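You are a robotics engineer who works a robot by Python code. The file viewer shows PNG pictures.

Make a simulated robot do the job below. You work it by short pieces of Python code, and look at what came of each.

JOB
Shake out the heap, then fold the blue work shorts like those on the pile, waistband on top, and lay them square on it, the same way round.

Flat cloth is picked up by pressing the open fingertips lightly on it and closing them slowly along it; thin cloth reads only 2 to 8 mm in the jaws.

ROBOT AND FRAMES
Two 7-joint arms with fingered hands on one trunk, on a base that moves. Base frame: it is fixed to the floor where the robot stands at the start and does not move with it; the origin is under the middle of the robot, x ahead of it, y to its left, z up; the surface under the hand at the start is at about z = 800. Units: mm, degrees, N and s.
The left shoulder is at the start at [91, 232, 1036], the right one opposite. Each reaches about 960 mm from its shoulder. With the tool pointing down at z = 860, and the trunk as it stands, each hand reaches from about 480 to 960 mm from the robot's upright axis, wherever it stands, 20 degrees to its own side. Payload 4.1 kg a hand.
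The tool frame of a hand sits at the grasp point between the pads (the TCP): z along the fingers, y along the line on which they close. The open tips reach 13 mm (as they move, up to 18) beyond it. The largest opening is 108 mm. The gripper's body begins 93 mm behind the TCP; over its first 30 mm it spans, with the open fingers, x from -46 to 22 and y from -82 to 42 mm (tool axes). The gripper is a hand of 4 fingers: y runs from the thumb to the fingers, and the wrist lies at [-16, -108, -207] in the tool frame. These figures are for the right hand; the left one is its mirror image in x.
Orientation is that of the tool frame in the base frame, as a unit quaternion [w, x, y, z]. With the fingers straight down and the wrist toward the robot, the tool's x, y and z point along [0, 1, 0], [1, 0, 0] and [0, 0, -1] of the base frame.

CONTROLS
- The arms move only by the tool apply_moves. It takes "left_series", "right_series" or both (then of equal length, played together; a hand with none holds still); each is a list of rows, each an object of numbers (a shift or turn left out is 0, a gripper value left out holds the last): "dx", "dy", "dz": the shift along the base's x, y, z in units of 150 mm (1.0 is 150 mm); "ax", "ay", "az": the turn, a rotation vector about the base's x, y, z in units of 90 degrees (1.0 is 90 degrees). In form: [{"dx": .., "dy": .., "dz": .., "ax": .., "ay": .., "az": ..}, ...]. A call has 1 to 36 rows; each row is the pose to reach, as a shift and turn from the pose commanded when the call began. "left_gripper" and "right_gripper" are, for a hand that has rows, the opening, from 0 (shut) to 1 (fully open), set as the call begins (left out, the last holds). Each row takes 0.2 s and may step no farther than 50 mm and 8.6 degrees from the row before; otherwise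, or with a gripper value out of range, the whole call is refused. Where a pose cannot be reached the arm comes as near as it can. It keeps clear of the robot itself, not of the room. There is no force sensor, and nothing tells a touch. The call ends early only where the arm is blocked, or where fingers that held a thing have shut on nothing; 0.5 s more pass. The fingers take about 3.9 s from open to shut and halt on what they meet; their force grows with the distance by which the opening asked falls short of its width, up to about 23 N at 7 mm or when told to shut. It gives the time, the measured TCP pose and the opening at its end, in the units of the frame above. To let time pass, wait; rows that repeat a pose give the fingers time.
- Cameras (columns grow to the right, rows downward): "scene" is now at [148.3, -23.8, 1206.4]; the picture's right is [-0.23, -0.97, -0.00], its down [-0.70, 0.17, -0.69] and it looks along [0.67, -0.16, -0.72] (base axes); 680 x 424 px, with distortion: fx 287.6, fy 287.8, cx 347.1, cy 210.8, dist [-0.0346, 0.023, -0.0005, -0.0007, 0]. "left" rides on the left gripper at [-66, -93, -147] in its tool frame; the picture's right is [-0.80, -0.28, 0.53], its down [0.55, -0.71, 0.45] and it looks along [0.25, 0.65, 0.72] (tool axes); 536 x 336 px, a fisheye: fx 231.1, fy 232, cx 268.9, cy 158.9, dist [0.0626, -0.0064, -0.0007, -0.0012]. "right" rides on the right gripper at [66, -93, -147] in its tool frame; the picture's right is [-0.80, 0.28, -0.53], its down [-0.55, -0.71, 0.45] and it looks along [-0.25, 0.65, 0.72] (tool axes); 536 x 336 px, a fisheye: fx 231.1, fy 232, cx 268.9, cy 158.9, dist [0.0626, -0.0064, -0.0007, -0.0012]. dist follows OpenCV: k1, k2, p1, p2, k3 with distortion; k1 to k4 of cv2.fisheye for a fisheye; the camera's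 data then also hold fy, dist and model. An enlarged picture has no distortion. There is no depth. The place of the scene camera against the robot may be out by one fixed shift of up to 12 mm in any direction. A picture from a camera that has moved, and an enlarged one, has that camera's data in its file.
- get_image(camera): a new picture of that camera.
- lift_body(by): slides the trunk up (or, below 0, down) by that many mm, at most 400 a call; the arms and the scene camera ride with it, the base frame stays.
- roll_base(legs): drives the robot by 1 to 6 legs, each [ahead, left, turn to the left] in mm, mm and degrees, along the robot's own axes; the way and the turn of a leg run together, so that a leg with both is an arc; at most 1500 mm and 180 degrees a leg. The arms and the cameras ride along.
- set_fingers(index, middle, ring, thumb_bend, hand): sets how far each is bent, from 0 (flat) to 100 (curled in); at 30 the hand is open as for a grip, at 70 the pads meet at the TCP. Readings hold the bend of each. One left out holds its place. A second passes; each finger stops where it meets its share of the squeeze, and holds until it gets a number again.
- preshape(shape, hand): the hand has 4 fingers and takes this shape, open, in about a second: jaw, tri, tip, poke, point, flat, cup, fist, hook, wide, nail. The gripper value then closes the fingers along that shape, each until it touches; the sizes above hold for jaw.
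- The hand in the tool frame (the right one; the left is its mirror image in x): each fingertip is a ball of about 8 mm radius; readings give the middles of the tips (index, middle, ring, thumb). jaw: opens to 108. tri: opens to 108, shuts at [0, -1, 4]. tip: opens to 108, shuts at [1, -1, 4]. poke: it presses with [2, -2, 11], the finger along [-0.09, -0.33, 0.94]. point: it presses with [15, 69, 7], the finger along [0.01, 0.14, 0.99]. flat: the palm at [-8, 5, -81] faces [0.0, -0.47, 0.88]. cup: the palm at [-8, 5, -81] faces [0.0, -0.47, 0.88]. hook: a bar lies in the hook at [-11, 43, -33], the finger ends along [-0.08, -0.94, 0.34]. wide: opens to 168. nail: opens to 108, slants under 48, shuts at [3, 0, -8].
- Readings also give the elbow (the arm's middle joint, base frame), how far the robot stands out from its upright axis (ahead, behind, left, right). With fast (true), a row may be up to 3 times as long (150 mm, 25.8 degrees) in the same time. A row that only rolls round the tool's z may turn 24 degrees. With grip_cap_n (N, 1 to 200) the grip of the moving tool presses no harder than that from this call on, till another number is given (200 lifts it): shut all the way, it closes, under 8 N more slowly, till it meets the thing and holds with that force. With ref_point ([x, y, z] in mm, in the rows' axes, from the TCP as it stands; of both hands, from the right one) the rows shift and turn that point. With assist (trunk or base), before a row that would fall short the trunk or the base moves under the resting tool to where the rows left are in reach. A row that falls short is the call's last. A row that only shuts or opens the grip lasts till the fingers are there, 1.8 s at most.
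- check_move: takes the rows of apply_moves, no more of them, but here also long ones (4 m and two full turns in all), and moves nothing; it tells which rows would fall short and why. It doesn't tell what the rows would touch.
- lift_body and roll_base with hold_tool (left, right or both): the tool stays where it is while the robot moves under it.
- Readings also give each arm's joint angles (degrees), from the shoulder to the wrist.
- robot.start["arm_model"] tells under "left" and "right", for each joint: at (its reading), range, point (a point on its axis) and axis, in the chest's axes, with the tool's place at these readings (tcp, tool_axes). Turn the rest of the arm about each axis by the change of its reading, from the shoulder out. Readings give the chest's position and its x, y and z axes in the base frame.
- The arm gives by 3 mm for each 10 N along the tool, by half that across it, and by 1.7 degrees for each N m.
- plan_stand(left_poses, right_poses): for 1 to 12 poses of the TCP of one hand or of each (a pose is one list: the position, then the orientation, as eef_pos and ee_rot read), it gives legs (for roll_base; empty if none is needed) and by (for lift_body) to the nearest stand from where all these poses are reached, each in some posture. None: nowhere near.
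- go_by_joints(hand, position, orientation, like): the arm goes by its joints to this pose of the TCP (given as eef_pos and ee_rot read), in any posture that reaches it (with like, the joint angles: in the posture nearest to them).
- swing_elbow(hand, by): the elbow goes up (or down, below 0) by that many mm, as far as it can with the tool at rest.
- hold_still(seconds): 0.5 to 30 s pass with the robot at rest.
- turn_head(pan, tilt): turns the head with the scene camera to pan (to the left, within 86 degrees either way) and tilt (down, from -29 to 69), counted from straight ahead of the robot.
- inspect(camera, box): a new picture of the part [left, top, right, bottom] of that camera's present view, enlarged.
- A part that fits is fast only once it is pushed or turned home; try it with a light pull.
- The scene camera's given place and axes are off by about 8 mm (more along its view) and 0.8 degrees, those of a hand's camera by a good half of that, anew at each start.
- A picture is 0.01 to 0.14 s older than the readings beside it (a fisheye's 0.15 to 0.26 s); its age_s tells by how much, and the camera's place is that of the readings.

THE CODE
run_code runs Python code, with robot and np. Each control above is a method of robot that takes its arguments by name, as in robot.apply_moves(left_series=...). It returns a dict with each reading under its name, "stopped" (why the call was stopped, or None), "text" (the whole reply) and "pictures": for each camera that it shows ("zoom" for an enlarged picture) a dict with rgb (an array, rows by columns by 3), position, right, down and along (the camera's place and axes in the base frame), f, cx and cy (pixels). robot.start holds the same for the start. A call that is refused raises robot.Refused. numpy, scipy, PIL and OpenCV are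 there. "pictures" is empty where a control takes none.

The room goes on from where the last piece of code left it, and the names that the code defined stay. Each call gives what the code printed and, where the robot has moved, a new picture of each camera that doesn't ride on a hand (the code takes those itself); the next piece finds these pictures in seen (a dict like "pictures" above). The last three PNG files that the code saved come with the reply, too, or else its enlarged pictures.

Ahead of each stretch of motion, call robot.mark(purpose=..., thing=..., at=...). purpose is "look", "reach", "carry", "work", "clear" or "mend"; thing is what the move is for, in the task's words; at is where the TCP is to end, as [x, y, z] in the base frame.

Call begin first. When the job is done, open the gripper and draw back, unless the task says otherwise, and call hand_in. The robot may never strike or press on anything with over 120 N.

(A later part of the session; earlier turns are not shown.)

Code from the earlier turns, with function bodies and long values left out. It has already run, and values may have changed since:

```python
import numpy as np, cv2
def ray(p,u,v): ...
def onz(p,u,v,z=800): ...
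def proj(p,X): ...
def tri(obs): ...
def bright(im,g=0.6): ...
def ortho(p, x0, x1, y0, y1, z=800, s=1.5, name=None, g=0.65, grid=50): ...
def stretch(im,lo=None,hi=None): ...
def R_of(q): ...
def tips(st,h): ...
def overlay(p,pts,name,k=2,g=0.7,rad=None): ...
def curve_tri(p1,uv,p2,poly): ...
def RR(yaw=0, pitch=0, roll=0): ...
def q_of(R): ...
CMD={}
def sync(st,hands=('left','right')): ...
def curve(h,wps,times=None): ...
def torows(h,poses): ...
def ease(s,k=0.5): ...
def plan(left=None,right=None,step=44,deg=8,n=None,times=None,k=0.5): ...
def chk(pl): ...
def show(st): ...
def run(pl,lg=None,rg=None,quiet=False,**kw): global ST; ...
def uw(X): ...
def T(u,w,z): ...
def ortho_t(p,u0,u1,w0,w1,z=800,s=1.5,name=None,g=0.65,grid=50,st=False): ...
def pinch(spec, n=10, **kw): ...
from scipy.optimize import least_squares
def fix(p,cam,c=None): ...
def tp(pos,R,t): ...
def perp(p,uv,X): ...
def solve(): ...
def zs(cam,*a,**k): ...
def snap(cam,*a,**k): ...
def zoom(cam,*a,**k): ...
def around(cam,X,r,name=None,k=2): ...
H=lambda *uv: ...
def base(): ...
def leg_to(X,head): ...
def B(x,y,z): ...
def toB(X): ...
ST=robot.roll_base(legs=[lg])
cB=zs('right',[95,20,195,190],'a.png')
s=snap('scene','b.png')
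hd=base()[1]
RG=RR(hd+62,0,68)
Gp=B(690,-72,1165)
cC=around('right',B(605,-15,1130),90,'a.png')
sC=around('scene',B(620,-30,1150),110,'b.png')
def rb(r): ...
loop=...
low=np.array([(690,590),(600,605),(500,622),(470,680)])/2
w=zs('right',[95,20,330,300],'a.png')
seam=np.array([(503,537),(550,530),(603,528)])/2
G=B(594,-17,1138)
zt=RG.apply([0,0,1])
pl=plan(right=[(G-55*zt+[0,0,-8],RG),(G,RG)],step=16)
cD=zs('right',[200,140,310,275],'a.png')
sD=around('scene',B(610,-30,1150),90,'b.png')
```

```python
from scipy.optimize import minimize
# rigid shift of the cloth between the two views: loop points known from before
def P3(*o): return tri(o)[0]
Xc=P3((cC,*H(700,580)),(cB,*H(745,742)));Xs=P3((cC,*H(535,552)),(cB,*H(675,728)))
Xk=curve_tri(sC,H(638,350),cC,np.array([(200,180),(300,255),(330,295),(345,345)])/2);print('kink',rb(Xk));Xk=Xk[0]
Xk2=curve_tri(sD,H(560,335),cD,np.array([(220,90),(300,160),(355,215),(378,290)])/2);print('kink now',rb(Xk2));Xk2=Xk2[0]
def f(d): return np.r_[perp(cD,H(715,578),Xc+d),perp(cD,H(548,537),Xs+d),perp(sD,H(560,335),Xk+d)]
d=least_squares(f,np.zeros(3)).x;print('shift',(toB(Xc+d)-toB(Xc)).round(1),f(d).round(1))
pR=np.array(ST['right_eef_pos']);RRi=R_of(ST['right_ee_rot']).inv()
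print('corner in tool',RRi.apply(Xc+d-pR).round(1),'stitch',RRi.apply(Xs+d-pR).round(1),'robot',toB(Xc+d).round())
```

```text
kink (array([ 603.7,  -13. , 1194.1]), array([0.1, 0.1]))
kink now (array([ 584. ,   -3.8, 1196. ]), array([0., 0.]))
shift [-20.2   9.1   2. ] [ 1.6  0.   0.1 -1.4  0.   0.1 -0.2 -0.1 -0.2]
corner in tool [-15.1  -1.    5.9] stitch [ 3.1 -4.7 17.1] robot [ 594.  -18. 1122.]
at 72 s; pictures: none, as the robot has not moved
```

```python
RG=RR(hd+35,0,68)
G=B(595,-15,1138)
print(np.array([toB(G+RG.apply(t)) for t in [[9,23,4],[-9,23,4],[-27,23,0],[-2,-23,3]]]).round().tolist())
run(plan(right=[(G,RG)],deg=4))
cE=zs('right',[200,140,310,275],'a.png');sE=around('scene',B(610,-30,1150),90,'b.png')
```

```text
[[610.0, 4.0, 1145.0], [614.0, -2.0, 1128.0], [620.0, -10.0, 1113.0], [575.0, -27.0, 1135.0]]
t 75.2 stopped None base [-294.6, 83.7, -24.9] chest z 1280.4
  left [281.5, -106.8, 1435.3] err [-0.5  0.3  0.1] rot err 0.0 open 0.0 bend [70.0, 71.0, 71.0, 70.0] 
     tips [[-10.5, 2.8, 4.8], [9.2, 1.7, 6.3], [26.5, 0.8, 1.4], [-1.5, -7.3, 2.6]] 
     q [102.3, 41.5, -38.5, 68.4, 127.6, -108.2, -40.9] elb [242.0, 202.0, 1443.0]
  right [238.3, -180.2, 1138.3] err [-0.5  0.2  0.3] rot err 0.2 open 31.0 bend [58.0, 58.0, 58.0, 59.0] 
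     tips [[9.4, 23.0, 4.6], [-10.6, 23.4, 3.8], [-27.3, 24.1, -0.4], [-1.7, -23.4, 3.4]] 
     q [43.7, 40.0, -27.4, 107.1, 102.6, -56.6, 40.0] elb [-157.0, -465.0, 1097.0]
at 76 s; pictures: scene, a.png, b.png
```

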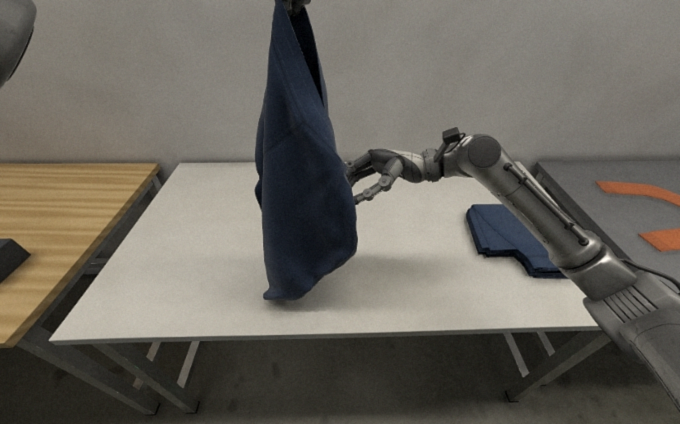

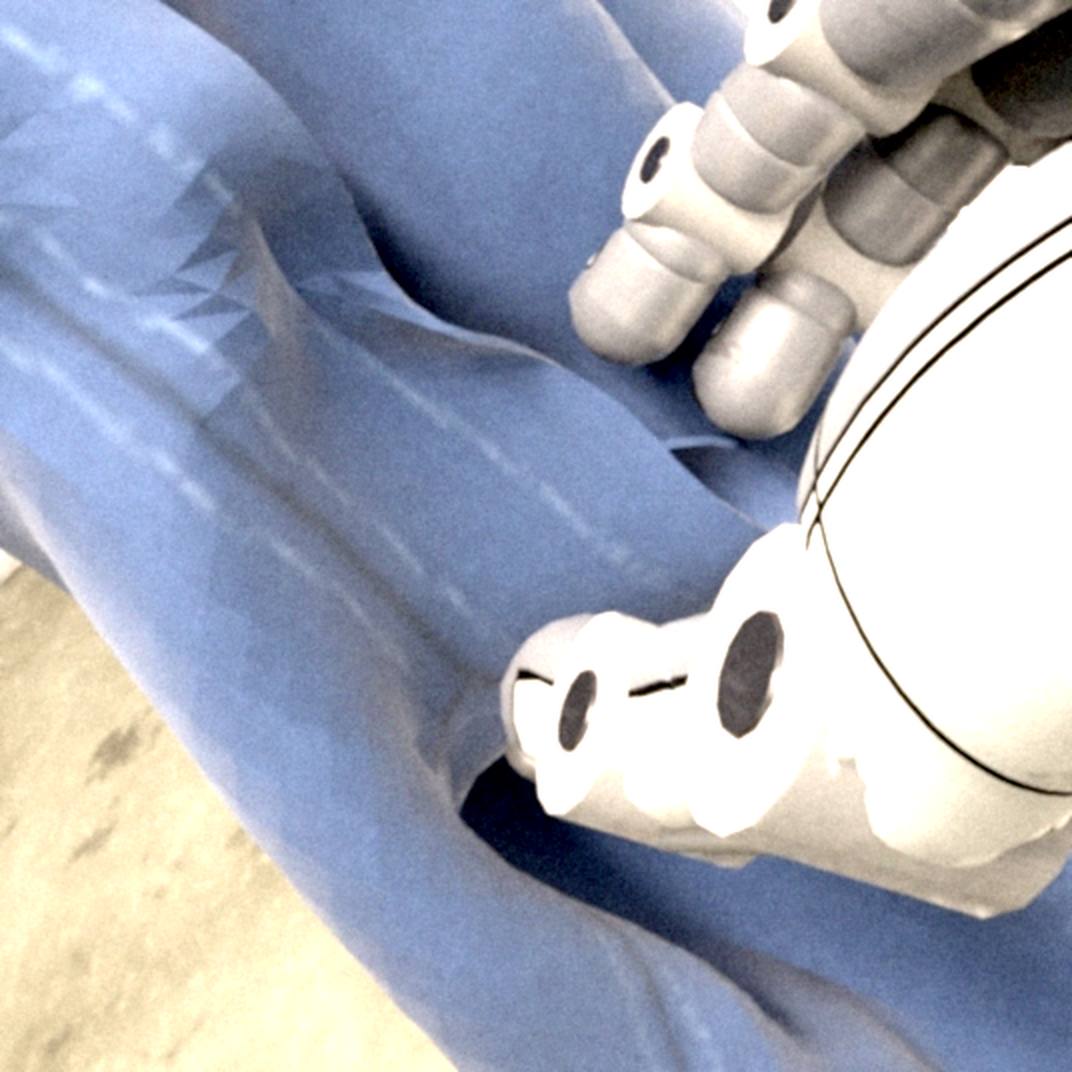

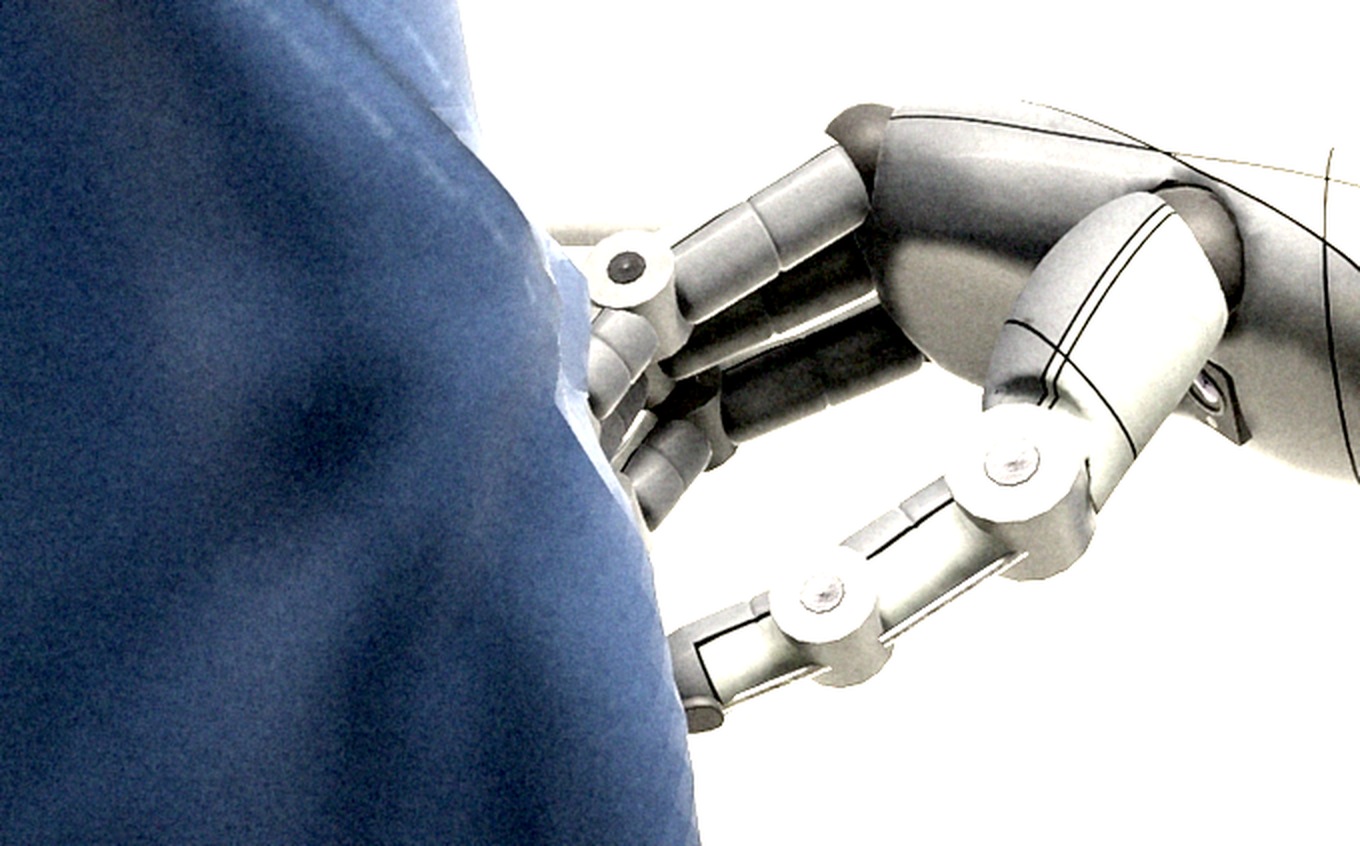

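```python
Xj=P3((cC,*H(410,595)),(cD,*H(405,558))) if False else None
Xs2=curve_tri(sC,H(605,350),cC,np.array([(60,370),(100,425),(200,480)])/2)
def f(d): return np.r_[perp(cE,H(672,583),Xs+d),perp(sE,H(586,285),Xk+d)]
d=least_squares(f,np.zeros(3)).x;print('shift',(toB(Xc+d)-toB(Xc)).round(1),f(d).round(1))
pR=np.array(ST['right_eef_pos']);RRi=R_of(ST['right_ee_rot']).inv()
for n,X in [('corner',Xc),('stitch',Xs),('back rim',B(617.5,-11.2,1124)),('top edge',B(610,-20,1137)),('top edge2',B(607,-12,1156))]:
    print(n,RRi.apply(X+d-pR).round(1),(proj(cE,X+d)*2).round())
```

```text
shift [-7.3  3.   0.1] [ 2.1  1.1  2.2 -2.1 -1.1 -2.2]
corner [-22.    4.9  -6.1] [[844. 522.]]
stitch [-5.1 -6.3  1.8] [[662. 554.]]
back rim [-14.4  16.9   2.1] [[774. 427.]]
top edge [-3.5  5.7 -5.4] [[714. 437.]]
top edge2 [17.2  7.7 -4.9] [[567. 328.]]
at 76 s; pictures: none, as the robot has not moved
```

```python
p,R=CMD['right'];q=p+R.apply([0,-13,6])
run({'right':[(p+(q-p)*min(1,(i+1)/5),R) for i in range(8)]},rg=0)
cE=zs('right',[200,140,310,275],'a.png');sE=around('scene',B(610,-30,1150),90,'b.png')
```

```text
t 78.1 stopped None base [-294.6, 83.7, -24.9] chest z 1280.4
  left [281.4, -106.8, 1435.3] err [-0.6  0.3  0.1] rot err 0.0 open 0.0 bend [70.0, 71.0, 71.0, 70.0] 
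     tips [[-10.5, 2.8, 4.8], [9.2, 1.7, 6.3], [26.5, 0.8, 1.4], [-1.5, -7.3, 2.6]] 
     q [102.3, 41.5, -38.5, 68.4, 127.6, -108.2, -40.9] elb [242.0, 202.0, 1443.0]
  right [224.3, -177.4, 1136.1] err [-0.7 -0.2  0.3] rot err 0.2 open 0.0 bend [69.0, 72.0, 72.0, 70.0] 
     tips [[9.9, 3.1, 4.3], [-9.9, -0.4, 3.6], [-27.1, 0.3, -0.2], [2.5, -4.2, 3.0]] 
     q [42.0, 41.0, -27.2, 110.0, 102.1, -55.9, 41.1] elb [-168.0, -468.0, 1093.0]
at 79 s; pictures: scene, a.png, b.png
```

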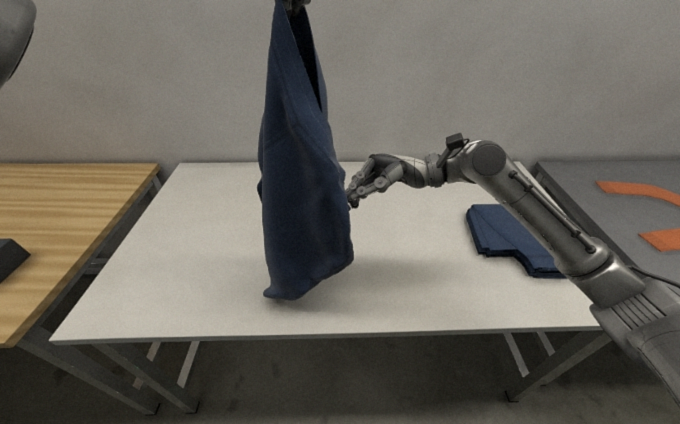

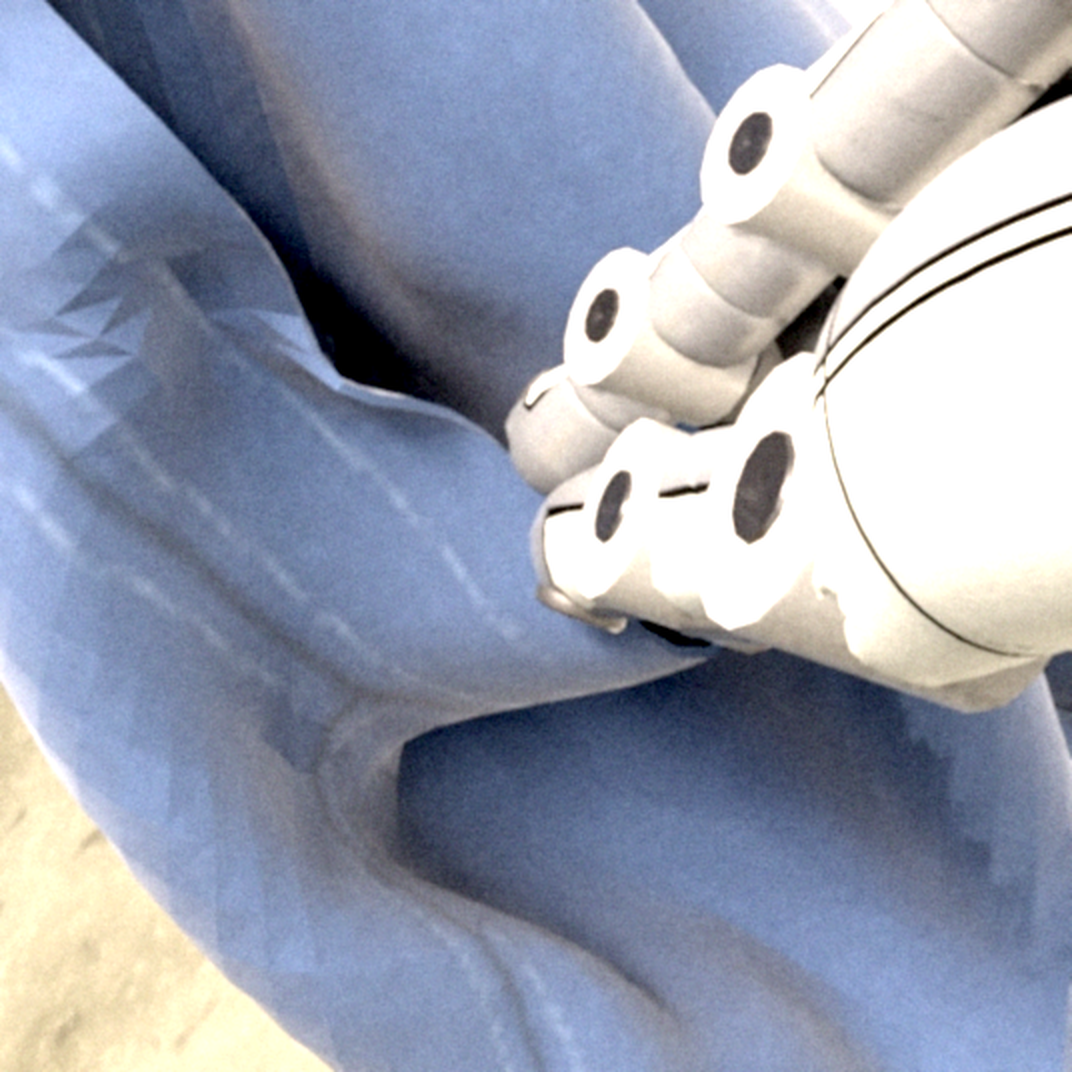

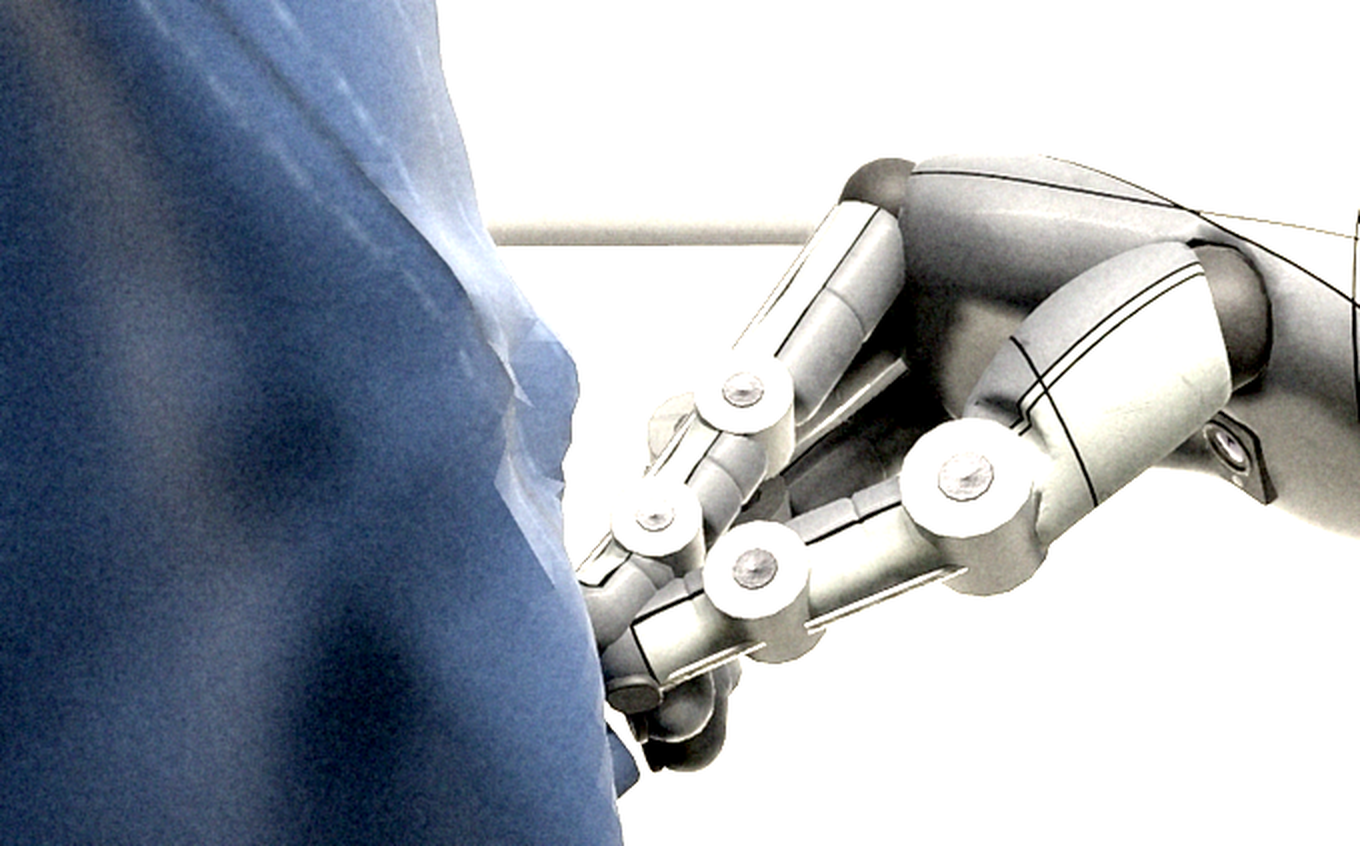

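```python
RG=RR(hd+55,0,68)
G=B(594,-17,1143)
robot.mark(purpose='mend',thing='right end of the waistband',at=G.round().tolist())
pL=toB(CMD['left'][0]);print(pL)
pl=plan(right=[(B(598,-24,1139),RR(hd+48,0,68)),(B(597,-16,1140),RG),(G,RG)],left=[(B(*pL),None),(B(*(pL+[8,-8,0])),None),(B(*(pL+[50,-52,0])),None)],times=[0.35,0.55,1],n=14)
chk(pl)
run(pl,rg=0.33)
cF=zs('right',[200,140,310,275],'a.png');sF=around('scene',B(610,-30,1150),110,'b.png')
```

```text
[ 603.33521183   69.70525206 1435.2       ]
14 rows: every row is in reach
left fingertips at the last pose, as now bent (base frame): [[296.0, -169.0, 1431.0], [310.0, -184.0, 1429.0], [321.0, -196.0, 1434.0], [309.0, -170.0, 1432.0]]
right fingertips at the last pose, as now bent (base frame): [[236.0, -173.0, 1151.0], [233.0, -186.0, 1134.0], [242.0, -190.0, 1118.0], [233.0, -180.0, 1144.0]]
t 83.3 stopped None base [-294.6, 83.7, -24.9] chest z 1280.4
  left [304.7, -174.7, 1434.9] err [-0.8  0.6 -0.3] rot err 0.1 open 0.0 bend [70.0, 71.0, 71.0, 70.0] 
     tips [[-9.4, 2.3, 4.3], [9.2, 1.7, 6.3], [26.5, 0.8, 1.4], [-1.5, -7.3, 2.6]] 
     q [108.9, 29.3, -40.0, 46.0, 119.2, -111.5, -51.0] elb [210.0, 118.0, 1465.0]
  right [237.0, -182.1, 1142.9] err [-0.  -0.3 -0.1] rot err 0.5 open 34.5 bend [57.0, 57.0, 57.0, 57.0] 
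     tips [[9.1, 24.7, 4.0], [-9.9, 25.4, 4.3], [-27.0, 25.7, -0.2], [-2.5, -26.6, 3.3]] 
     q [52.2, 33.4, -25.6, 88.3, 118.0, -77.5, 21.1] elb [-95.0, -438.0, 1120.0]
at 84 s; pictures: scene, a.png, b.png
```

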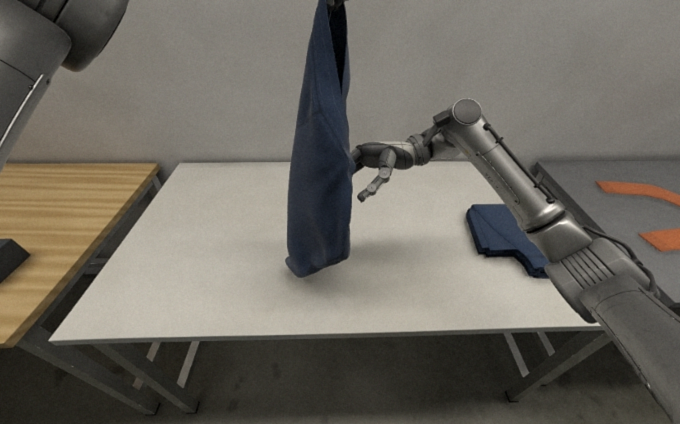

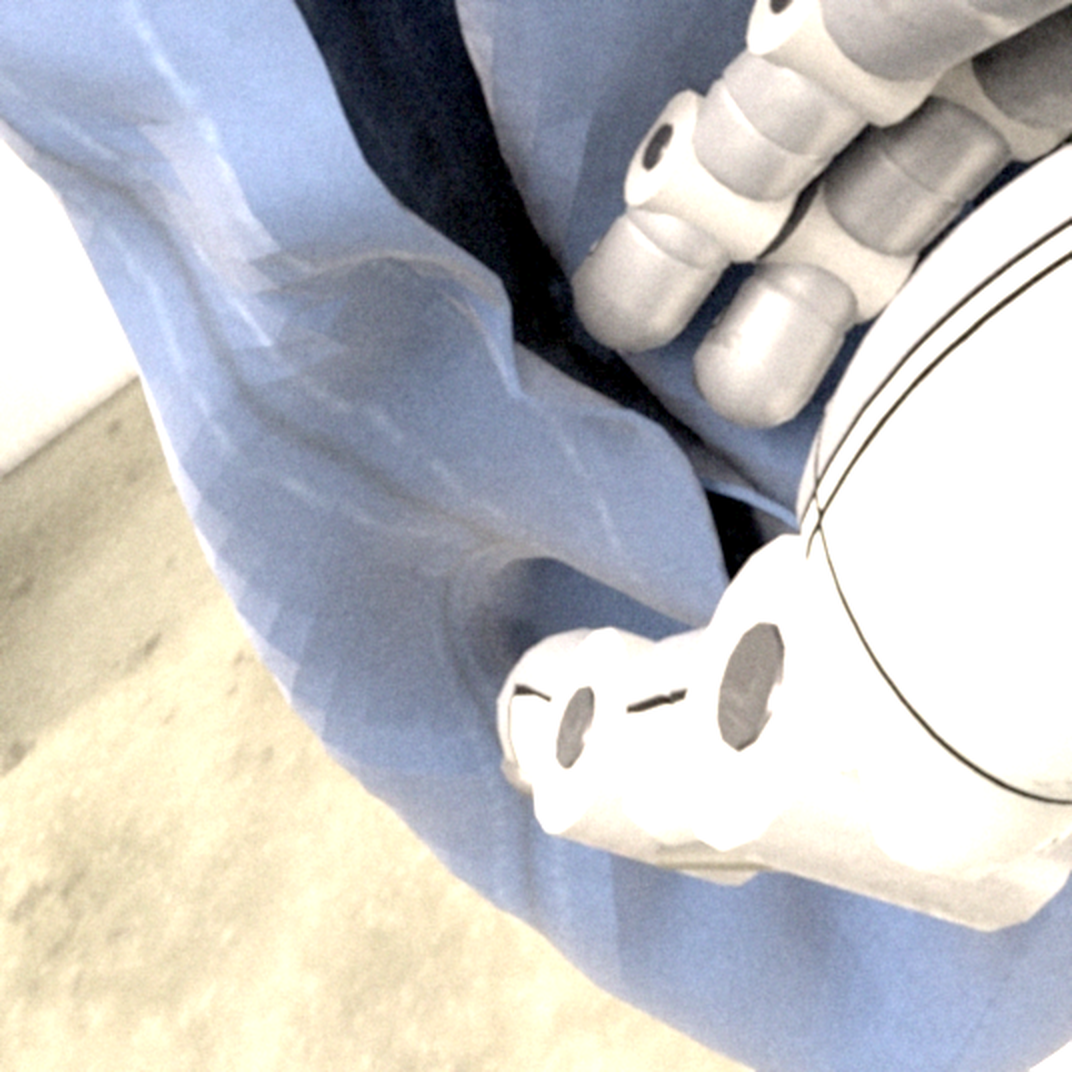

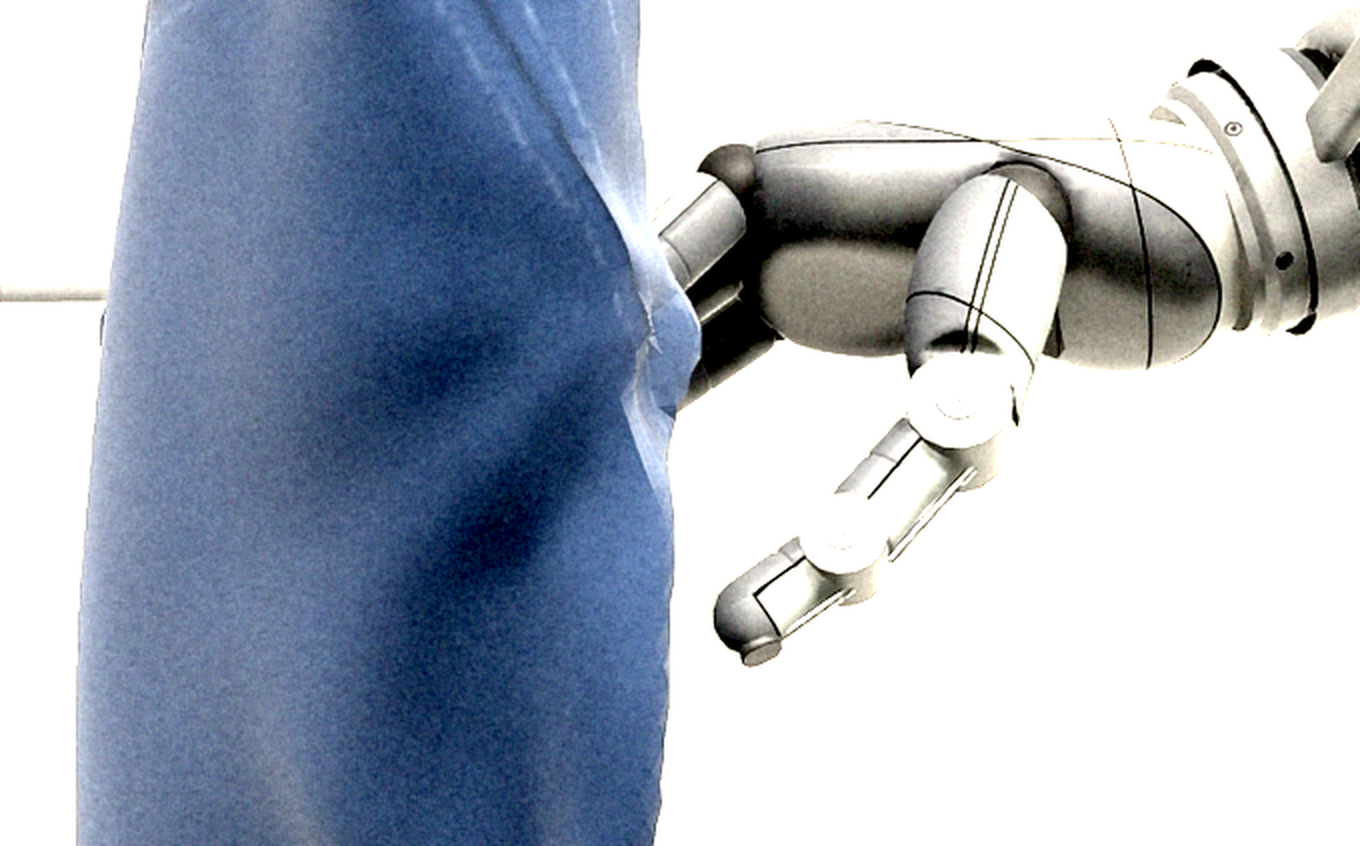

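```python
pR=np.array(ST['right_eef_pos']);RRi=R_of(ST['right_ee_rot']).inv()
tl_=lambda X:RRi.apply(X-pR).round(1)
ed=np.array([(300,20),(365,160),(440,235),(500,280),(515,345),(520,395)])/2
for uv in [(668,270),(690,305),(700,345),(690,385)]:
    X,r_=curve_tri(sF,H(*uv),cF,ed);print(uv,tl_(X),toB(X).round(),r_)
seam=np.array([(60,165),(140,215),(210,310),(245,400),(320,455),(400,495),(500,540)])/2
for uv in [(600,195),(635,280),(650,335)]:
    X,r_=curve_tri(sF,H(*uv),cF,seam);print('seam',uv,tl_(X),toB(X).round(),r_)
o=cF['position']
for n,uv in [('stitch end',(618,555)),('T',(500,540)),('edge',(700,480)),('edge low',(725,600)),('notch',(520,395))]:
    print(n,[tl_(o+ray(cF,*H(*uv))*t).tolist() for t in (175,190,205)])
print('before: dist kink-stitch',np.linalg.norm(Xk-Xs),'kink-corner',np.linalg.norm(Xk-Xc))
```

```text
(668, 270) [ 59.8   2.  -30.2] [ 600.  -19. 1210.] [0.2 0.2]
(690, 305) [ 52.4  -2.7 -28.8] [ 598.  -24. 1202.] [0.1 0.1]
(700, 345) [ 44.1  -4.8 -26.3] [ 598.  -26. 1194.] [0.1 0.1]
(690, 385) [ 35.3  -3.3 -21.9] [ 598.  -24. 1184.] [0.1 0.1]
seam (600, 195) [ 80.2  -3.3 -16.5] [ 580.  -12. 1223.] [13.5 13.5]
seam (635, 280) [ 74.4  -8.  -12.6] [ 576.  -15. 1216.] [5.1 5.1]
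seam (650, 335) [ 71.1 -10.4  -8.8] [ 573.  -15. 1212.] [0.1 0.1]
stitch end [[4.9, -15.8, -10.0], [-0.4, -8.9, 2.2], [-5.7, -2.0, 14.5]]
T [[15.4, -18.1, -4.6], [10.9, -11.5, 8.1], [6.5, -4.8, 20.8]]
edge [[1.8, -7.3, -16.5], [-3.7, 0.3, -4.9], [-9.3, 7.9, 6.8]]
edge low [[-5.7, -16.5, -14.6], [-11.9, -9.7, -2.8], [-18.1, -2.8, 9.0]]
notch [[20.9, -5.8, -9.9], [17.0, 2.0, 2.4], [13.1, 9.7, 14.6]]
before: dist kink-stitch 62.335463421715204 kink-corner 75.91080292026952
at 84 s; pictures: none, as the robot has not moved
```

```python
p,R=CMD['right'];G=p+R.apply([44,-2,-2])
robot.mark(purpose='mend',thing='right end of the waistband',at=G.round().tolist())
run(plan(right=[(G,R)],step=14),quiet=True)
cF=zs('right',[200,140,310,275],'a.png');sF=around('scene',B(600,-30,1190),100,'b.png')
```

```text
at 87 s; pictures: scene, a.png, b.png
```

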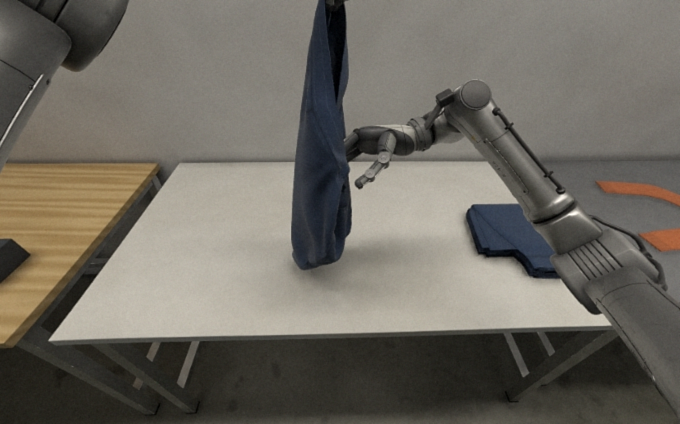

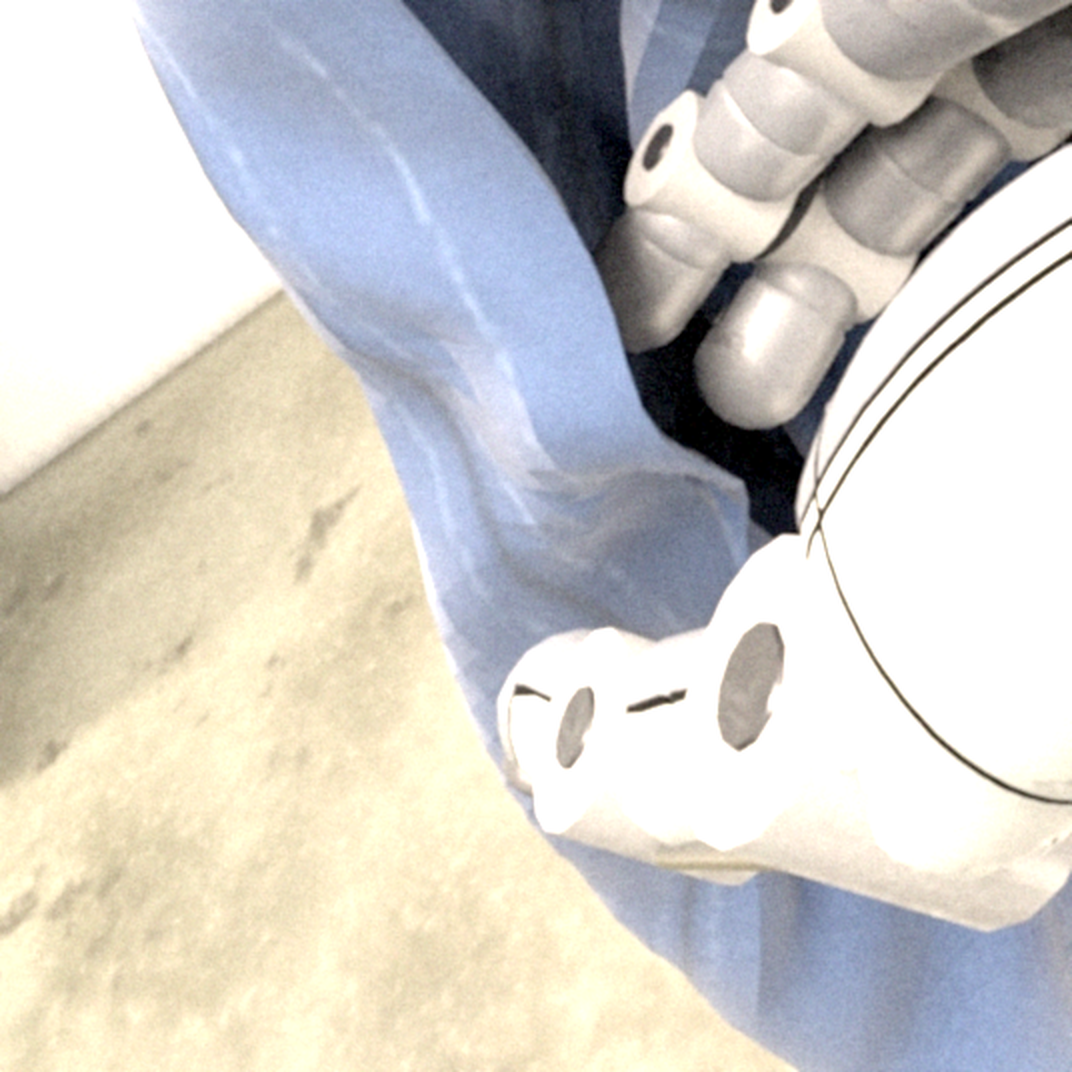

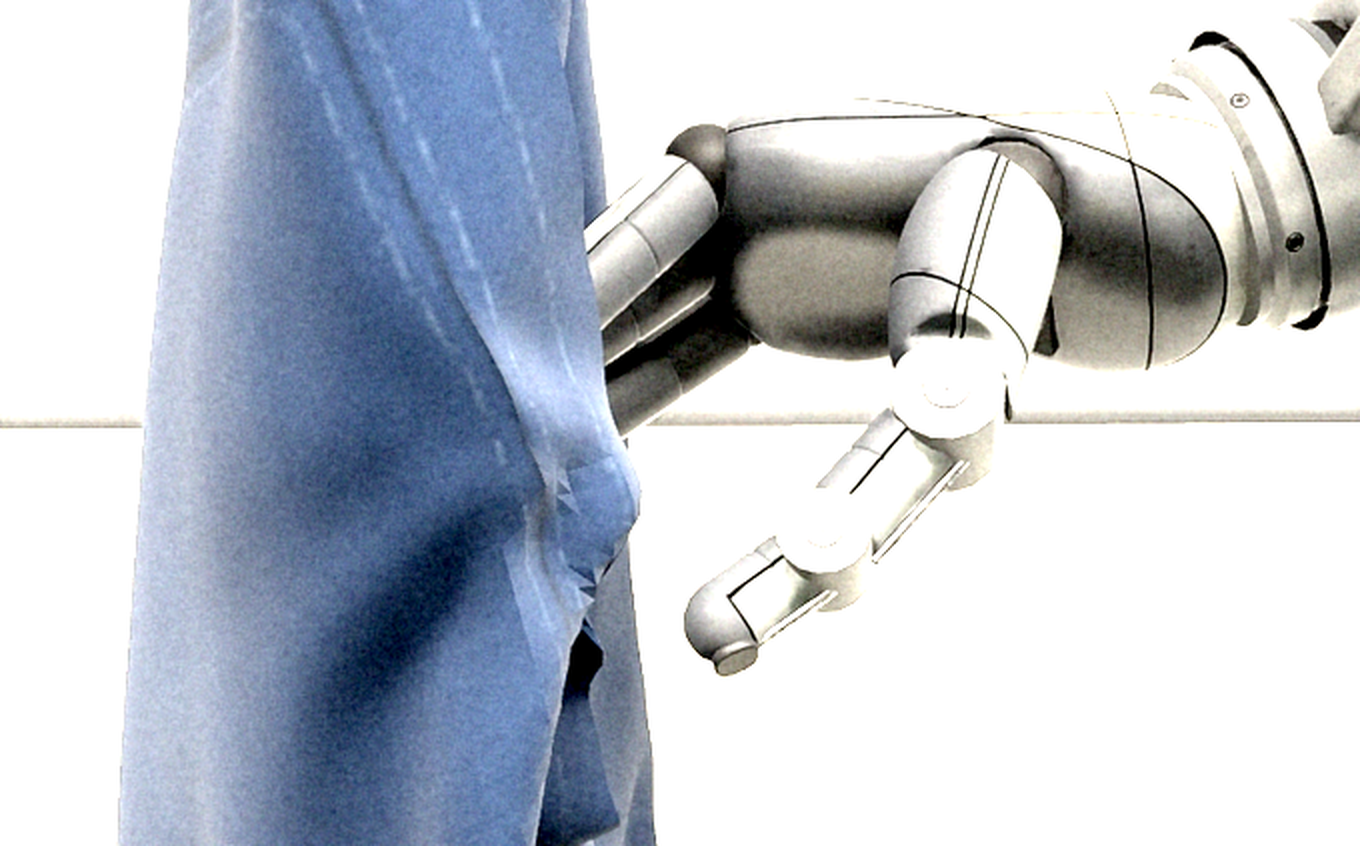

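```python
pR=np.array(ST['right_eef_pos']);RRi=R_of(ST['right_ee_rot']).inv()
ed=np.array([(400,0),(480,90),(560,200),(605,290),(635,400),(665,437),(745,485),(748,560)])/2
for uv in [(585,240),(602,340),(612,410),(630,460),(638,505),(620,545)]:
    X,r_=curve_tri(sF,H(*uv),cF,ed);print(uv,tl_(X),toB(X).round(),r_)
st=np.array([(280,30),(380,130),(425,215),(460,290),(500,360),(520,410),(540,470)])/2
for uv in [(540,220),(555,300),(572,375)]:
    X,r_=curve_tri(sF,H(*uv),cF,st);print('st1',uv,tl_(X),toB(X).round(),r_)
st=np.array([(170,50),(238,160),(275,235),(350,300),(440,345),(490,450),(530,515)])/2
for uv in [(452,210),(473,275),(510,360)]:
    X,r_=curve_tri(sF,H(*uv),cF,st);print('st2',uv,tl_(X),toB(X).round(),r_)
s2=around('scene',B(600,-10,1130),90,'a.png');c2=zs('right',[180,130,370,330],'b.png')
```

```text
(585, 240) [ 54.1  12.9 -29.5] [ 593.   -4. 1246.] [0.8 0.8]
(602, 340) [ 35.1  10.4 -23.5] [ 593.   -7. 1226.] [0.1 0.1]
(612, 410) [ 22.    7.6 -17.9] [ 591.   -9. 1212.] [0.1 0.1]
(630, 460) [ 13.4   2.7 -13.9] [ 588.  -13. 1202.] [0.1 0.1]
(638, 505) [ 5.4  0.1 -9.8] [ 586.  -14. 1194.] [0. 0.]
(620, 545) [-2.6  3.  -4.4] [ 586.  -11. 1184.] [0.1 0.1]
st1 (540, 220) [ 64.1  12.4 -20.2] [ 583.    3. 1252.] [4.4 4.4]
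st1 (555, 300) [ 54.9  10.5 -15.4] [ 581.    2. 1242.] [0.1 0.1]
st1 (572, 375) [ 40.4   7.6 -10.8] [ 5.800e+02 -1.000e+00  1.226e+03] [0.2 0.2]
st2 (452, 210) [74.6 16.9 -5.4] [ 571.   17. 1256.] [8.1 8.1]
st2 (473, 275) [70.4 14.3 -2.3] [ 568.   15. 1251.] [2.3 2.3]
st2 (510, 360) [57.5  8.4  1.5] [ 566.   10. 1238.] [0.1 0.1]
at 88 s; pictures: a.png, b.png
```

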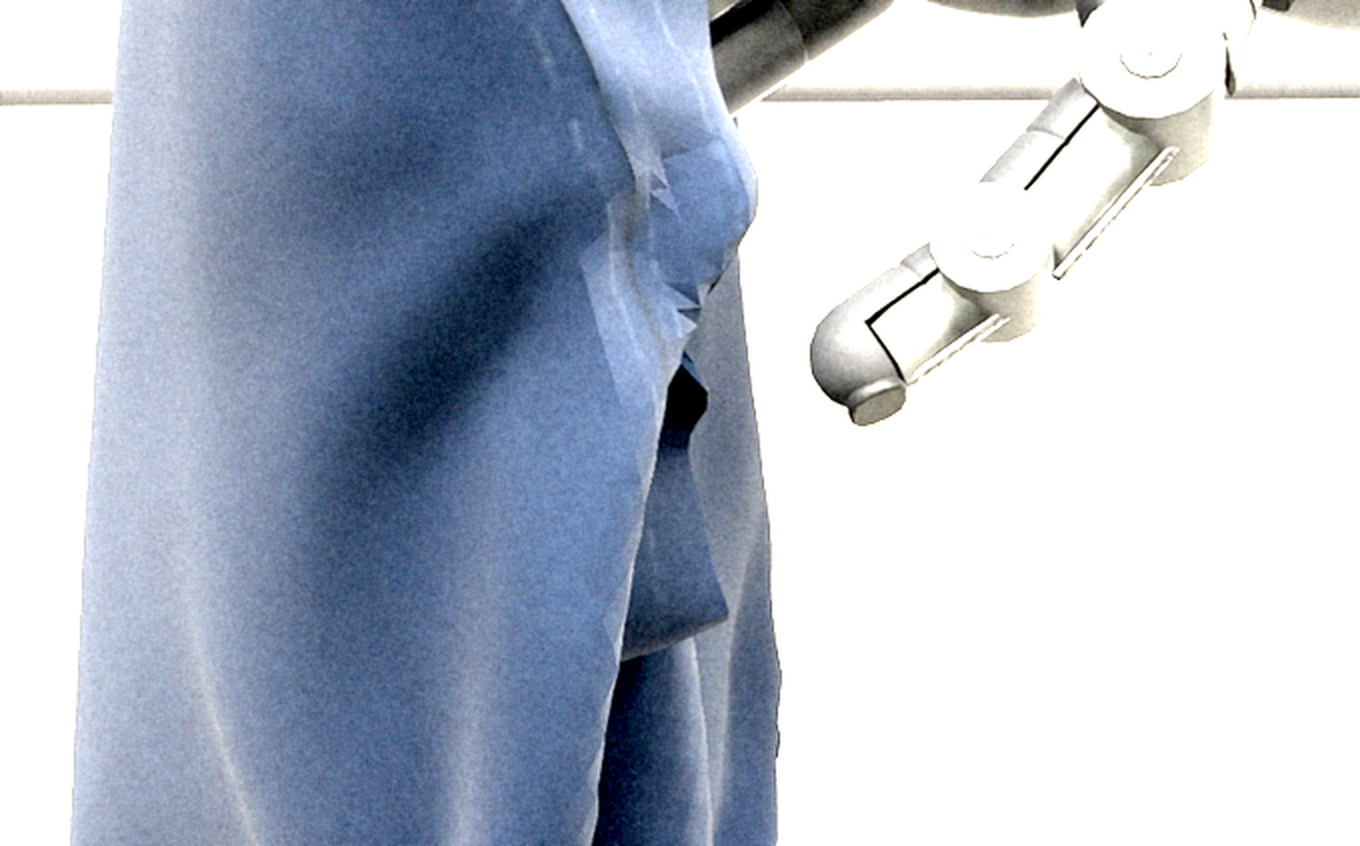

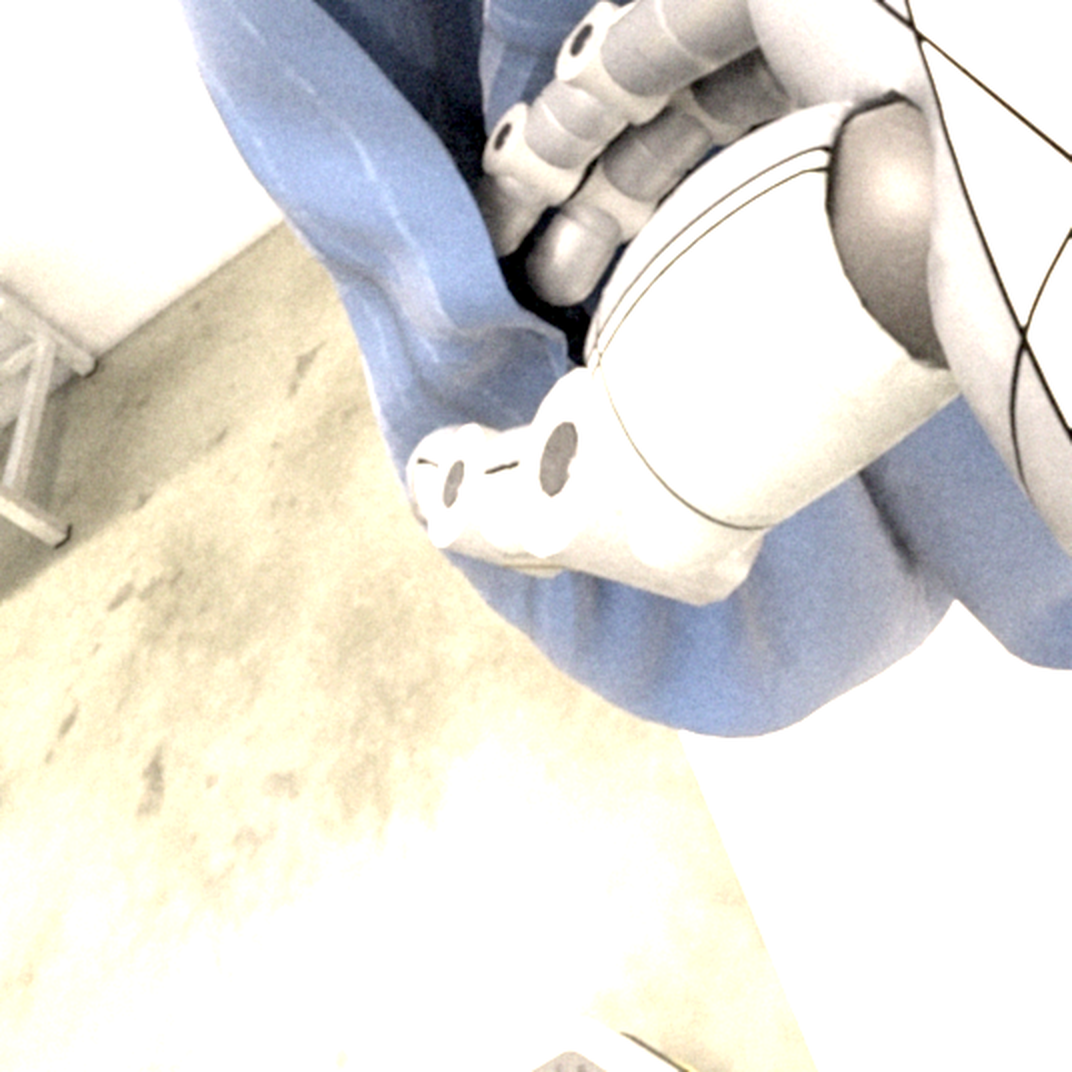

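```python
p,R=CMD['right'];q=p+R.apply([10,14,8])
run({'right':[(p+(q-p)*min(1,(i+1)/6),R) for i in range(10)]},rg=0,grip_cap_n=4)
cF=zs('right',[200,140,310,275],'a.png');sF=around('scene',B(590,-10,1190),100,'b.png')
```

```text
t 90.1 stopped None base [-294.6, 83.7, -24.9] chest z 1280.4
  left [304.6, -174.8, 1434.9] err [-0.9  0.5 -0.3] rot err 0.0 open 0.0 bend [70.0, 71.0, 71.0, 70.0] 
     tips [[-9.4, 2.3, 4.3], [9.2, 1.7, 6.3], [26.5, 0.8, 1.4], [-1.5, -7.3, 2.6]] 
     q [109.0, 29.3, -39.9, 45.9, 119.2, -111.6, -51.0] elb [210.0, 118.0, 1465.0]
  right [233.9, -153.9, 1191.7] err [-0.6 -0.4  0.9] rot err 0.2 open 0.0 bend [68.0, 70.0, 72.0, 70.0] 
     tips [[10.1, 2.4, 4.8], [-8.8, 4.9, 4.6], [-27.3, 0.3, 0.3], [-0.1, -10.4, 5.1]] 
     q [55.3, 33.3, -25.5, 93.0, 117.8, -75.3, 28.2] elb [-82.0, -438.0, 1138.0]
at 91 s; pictures: scene, a.png, b.png
```

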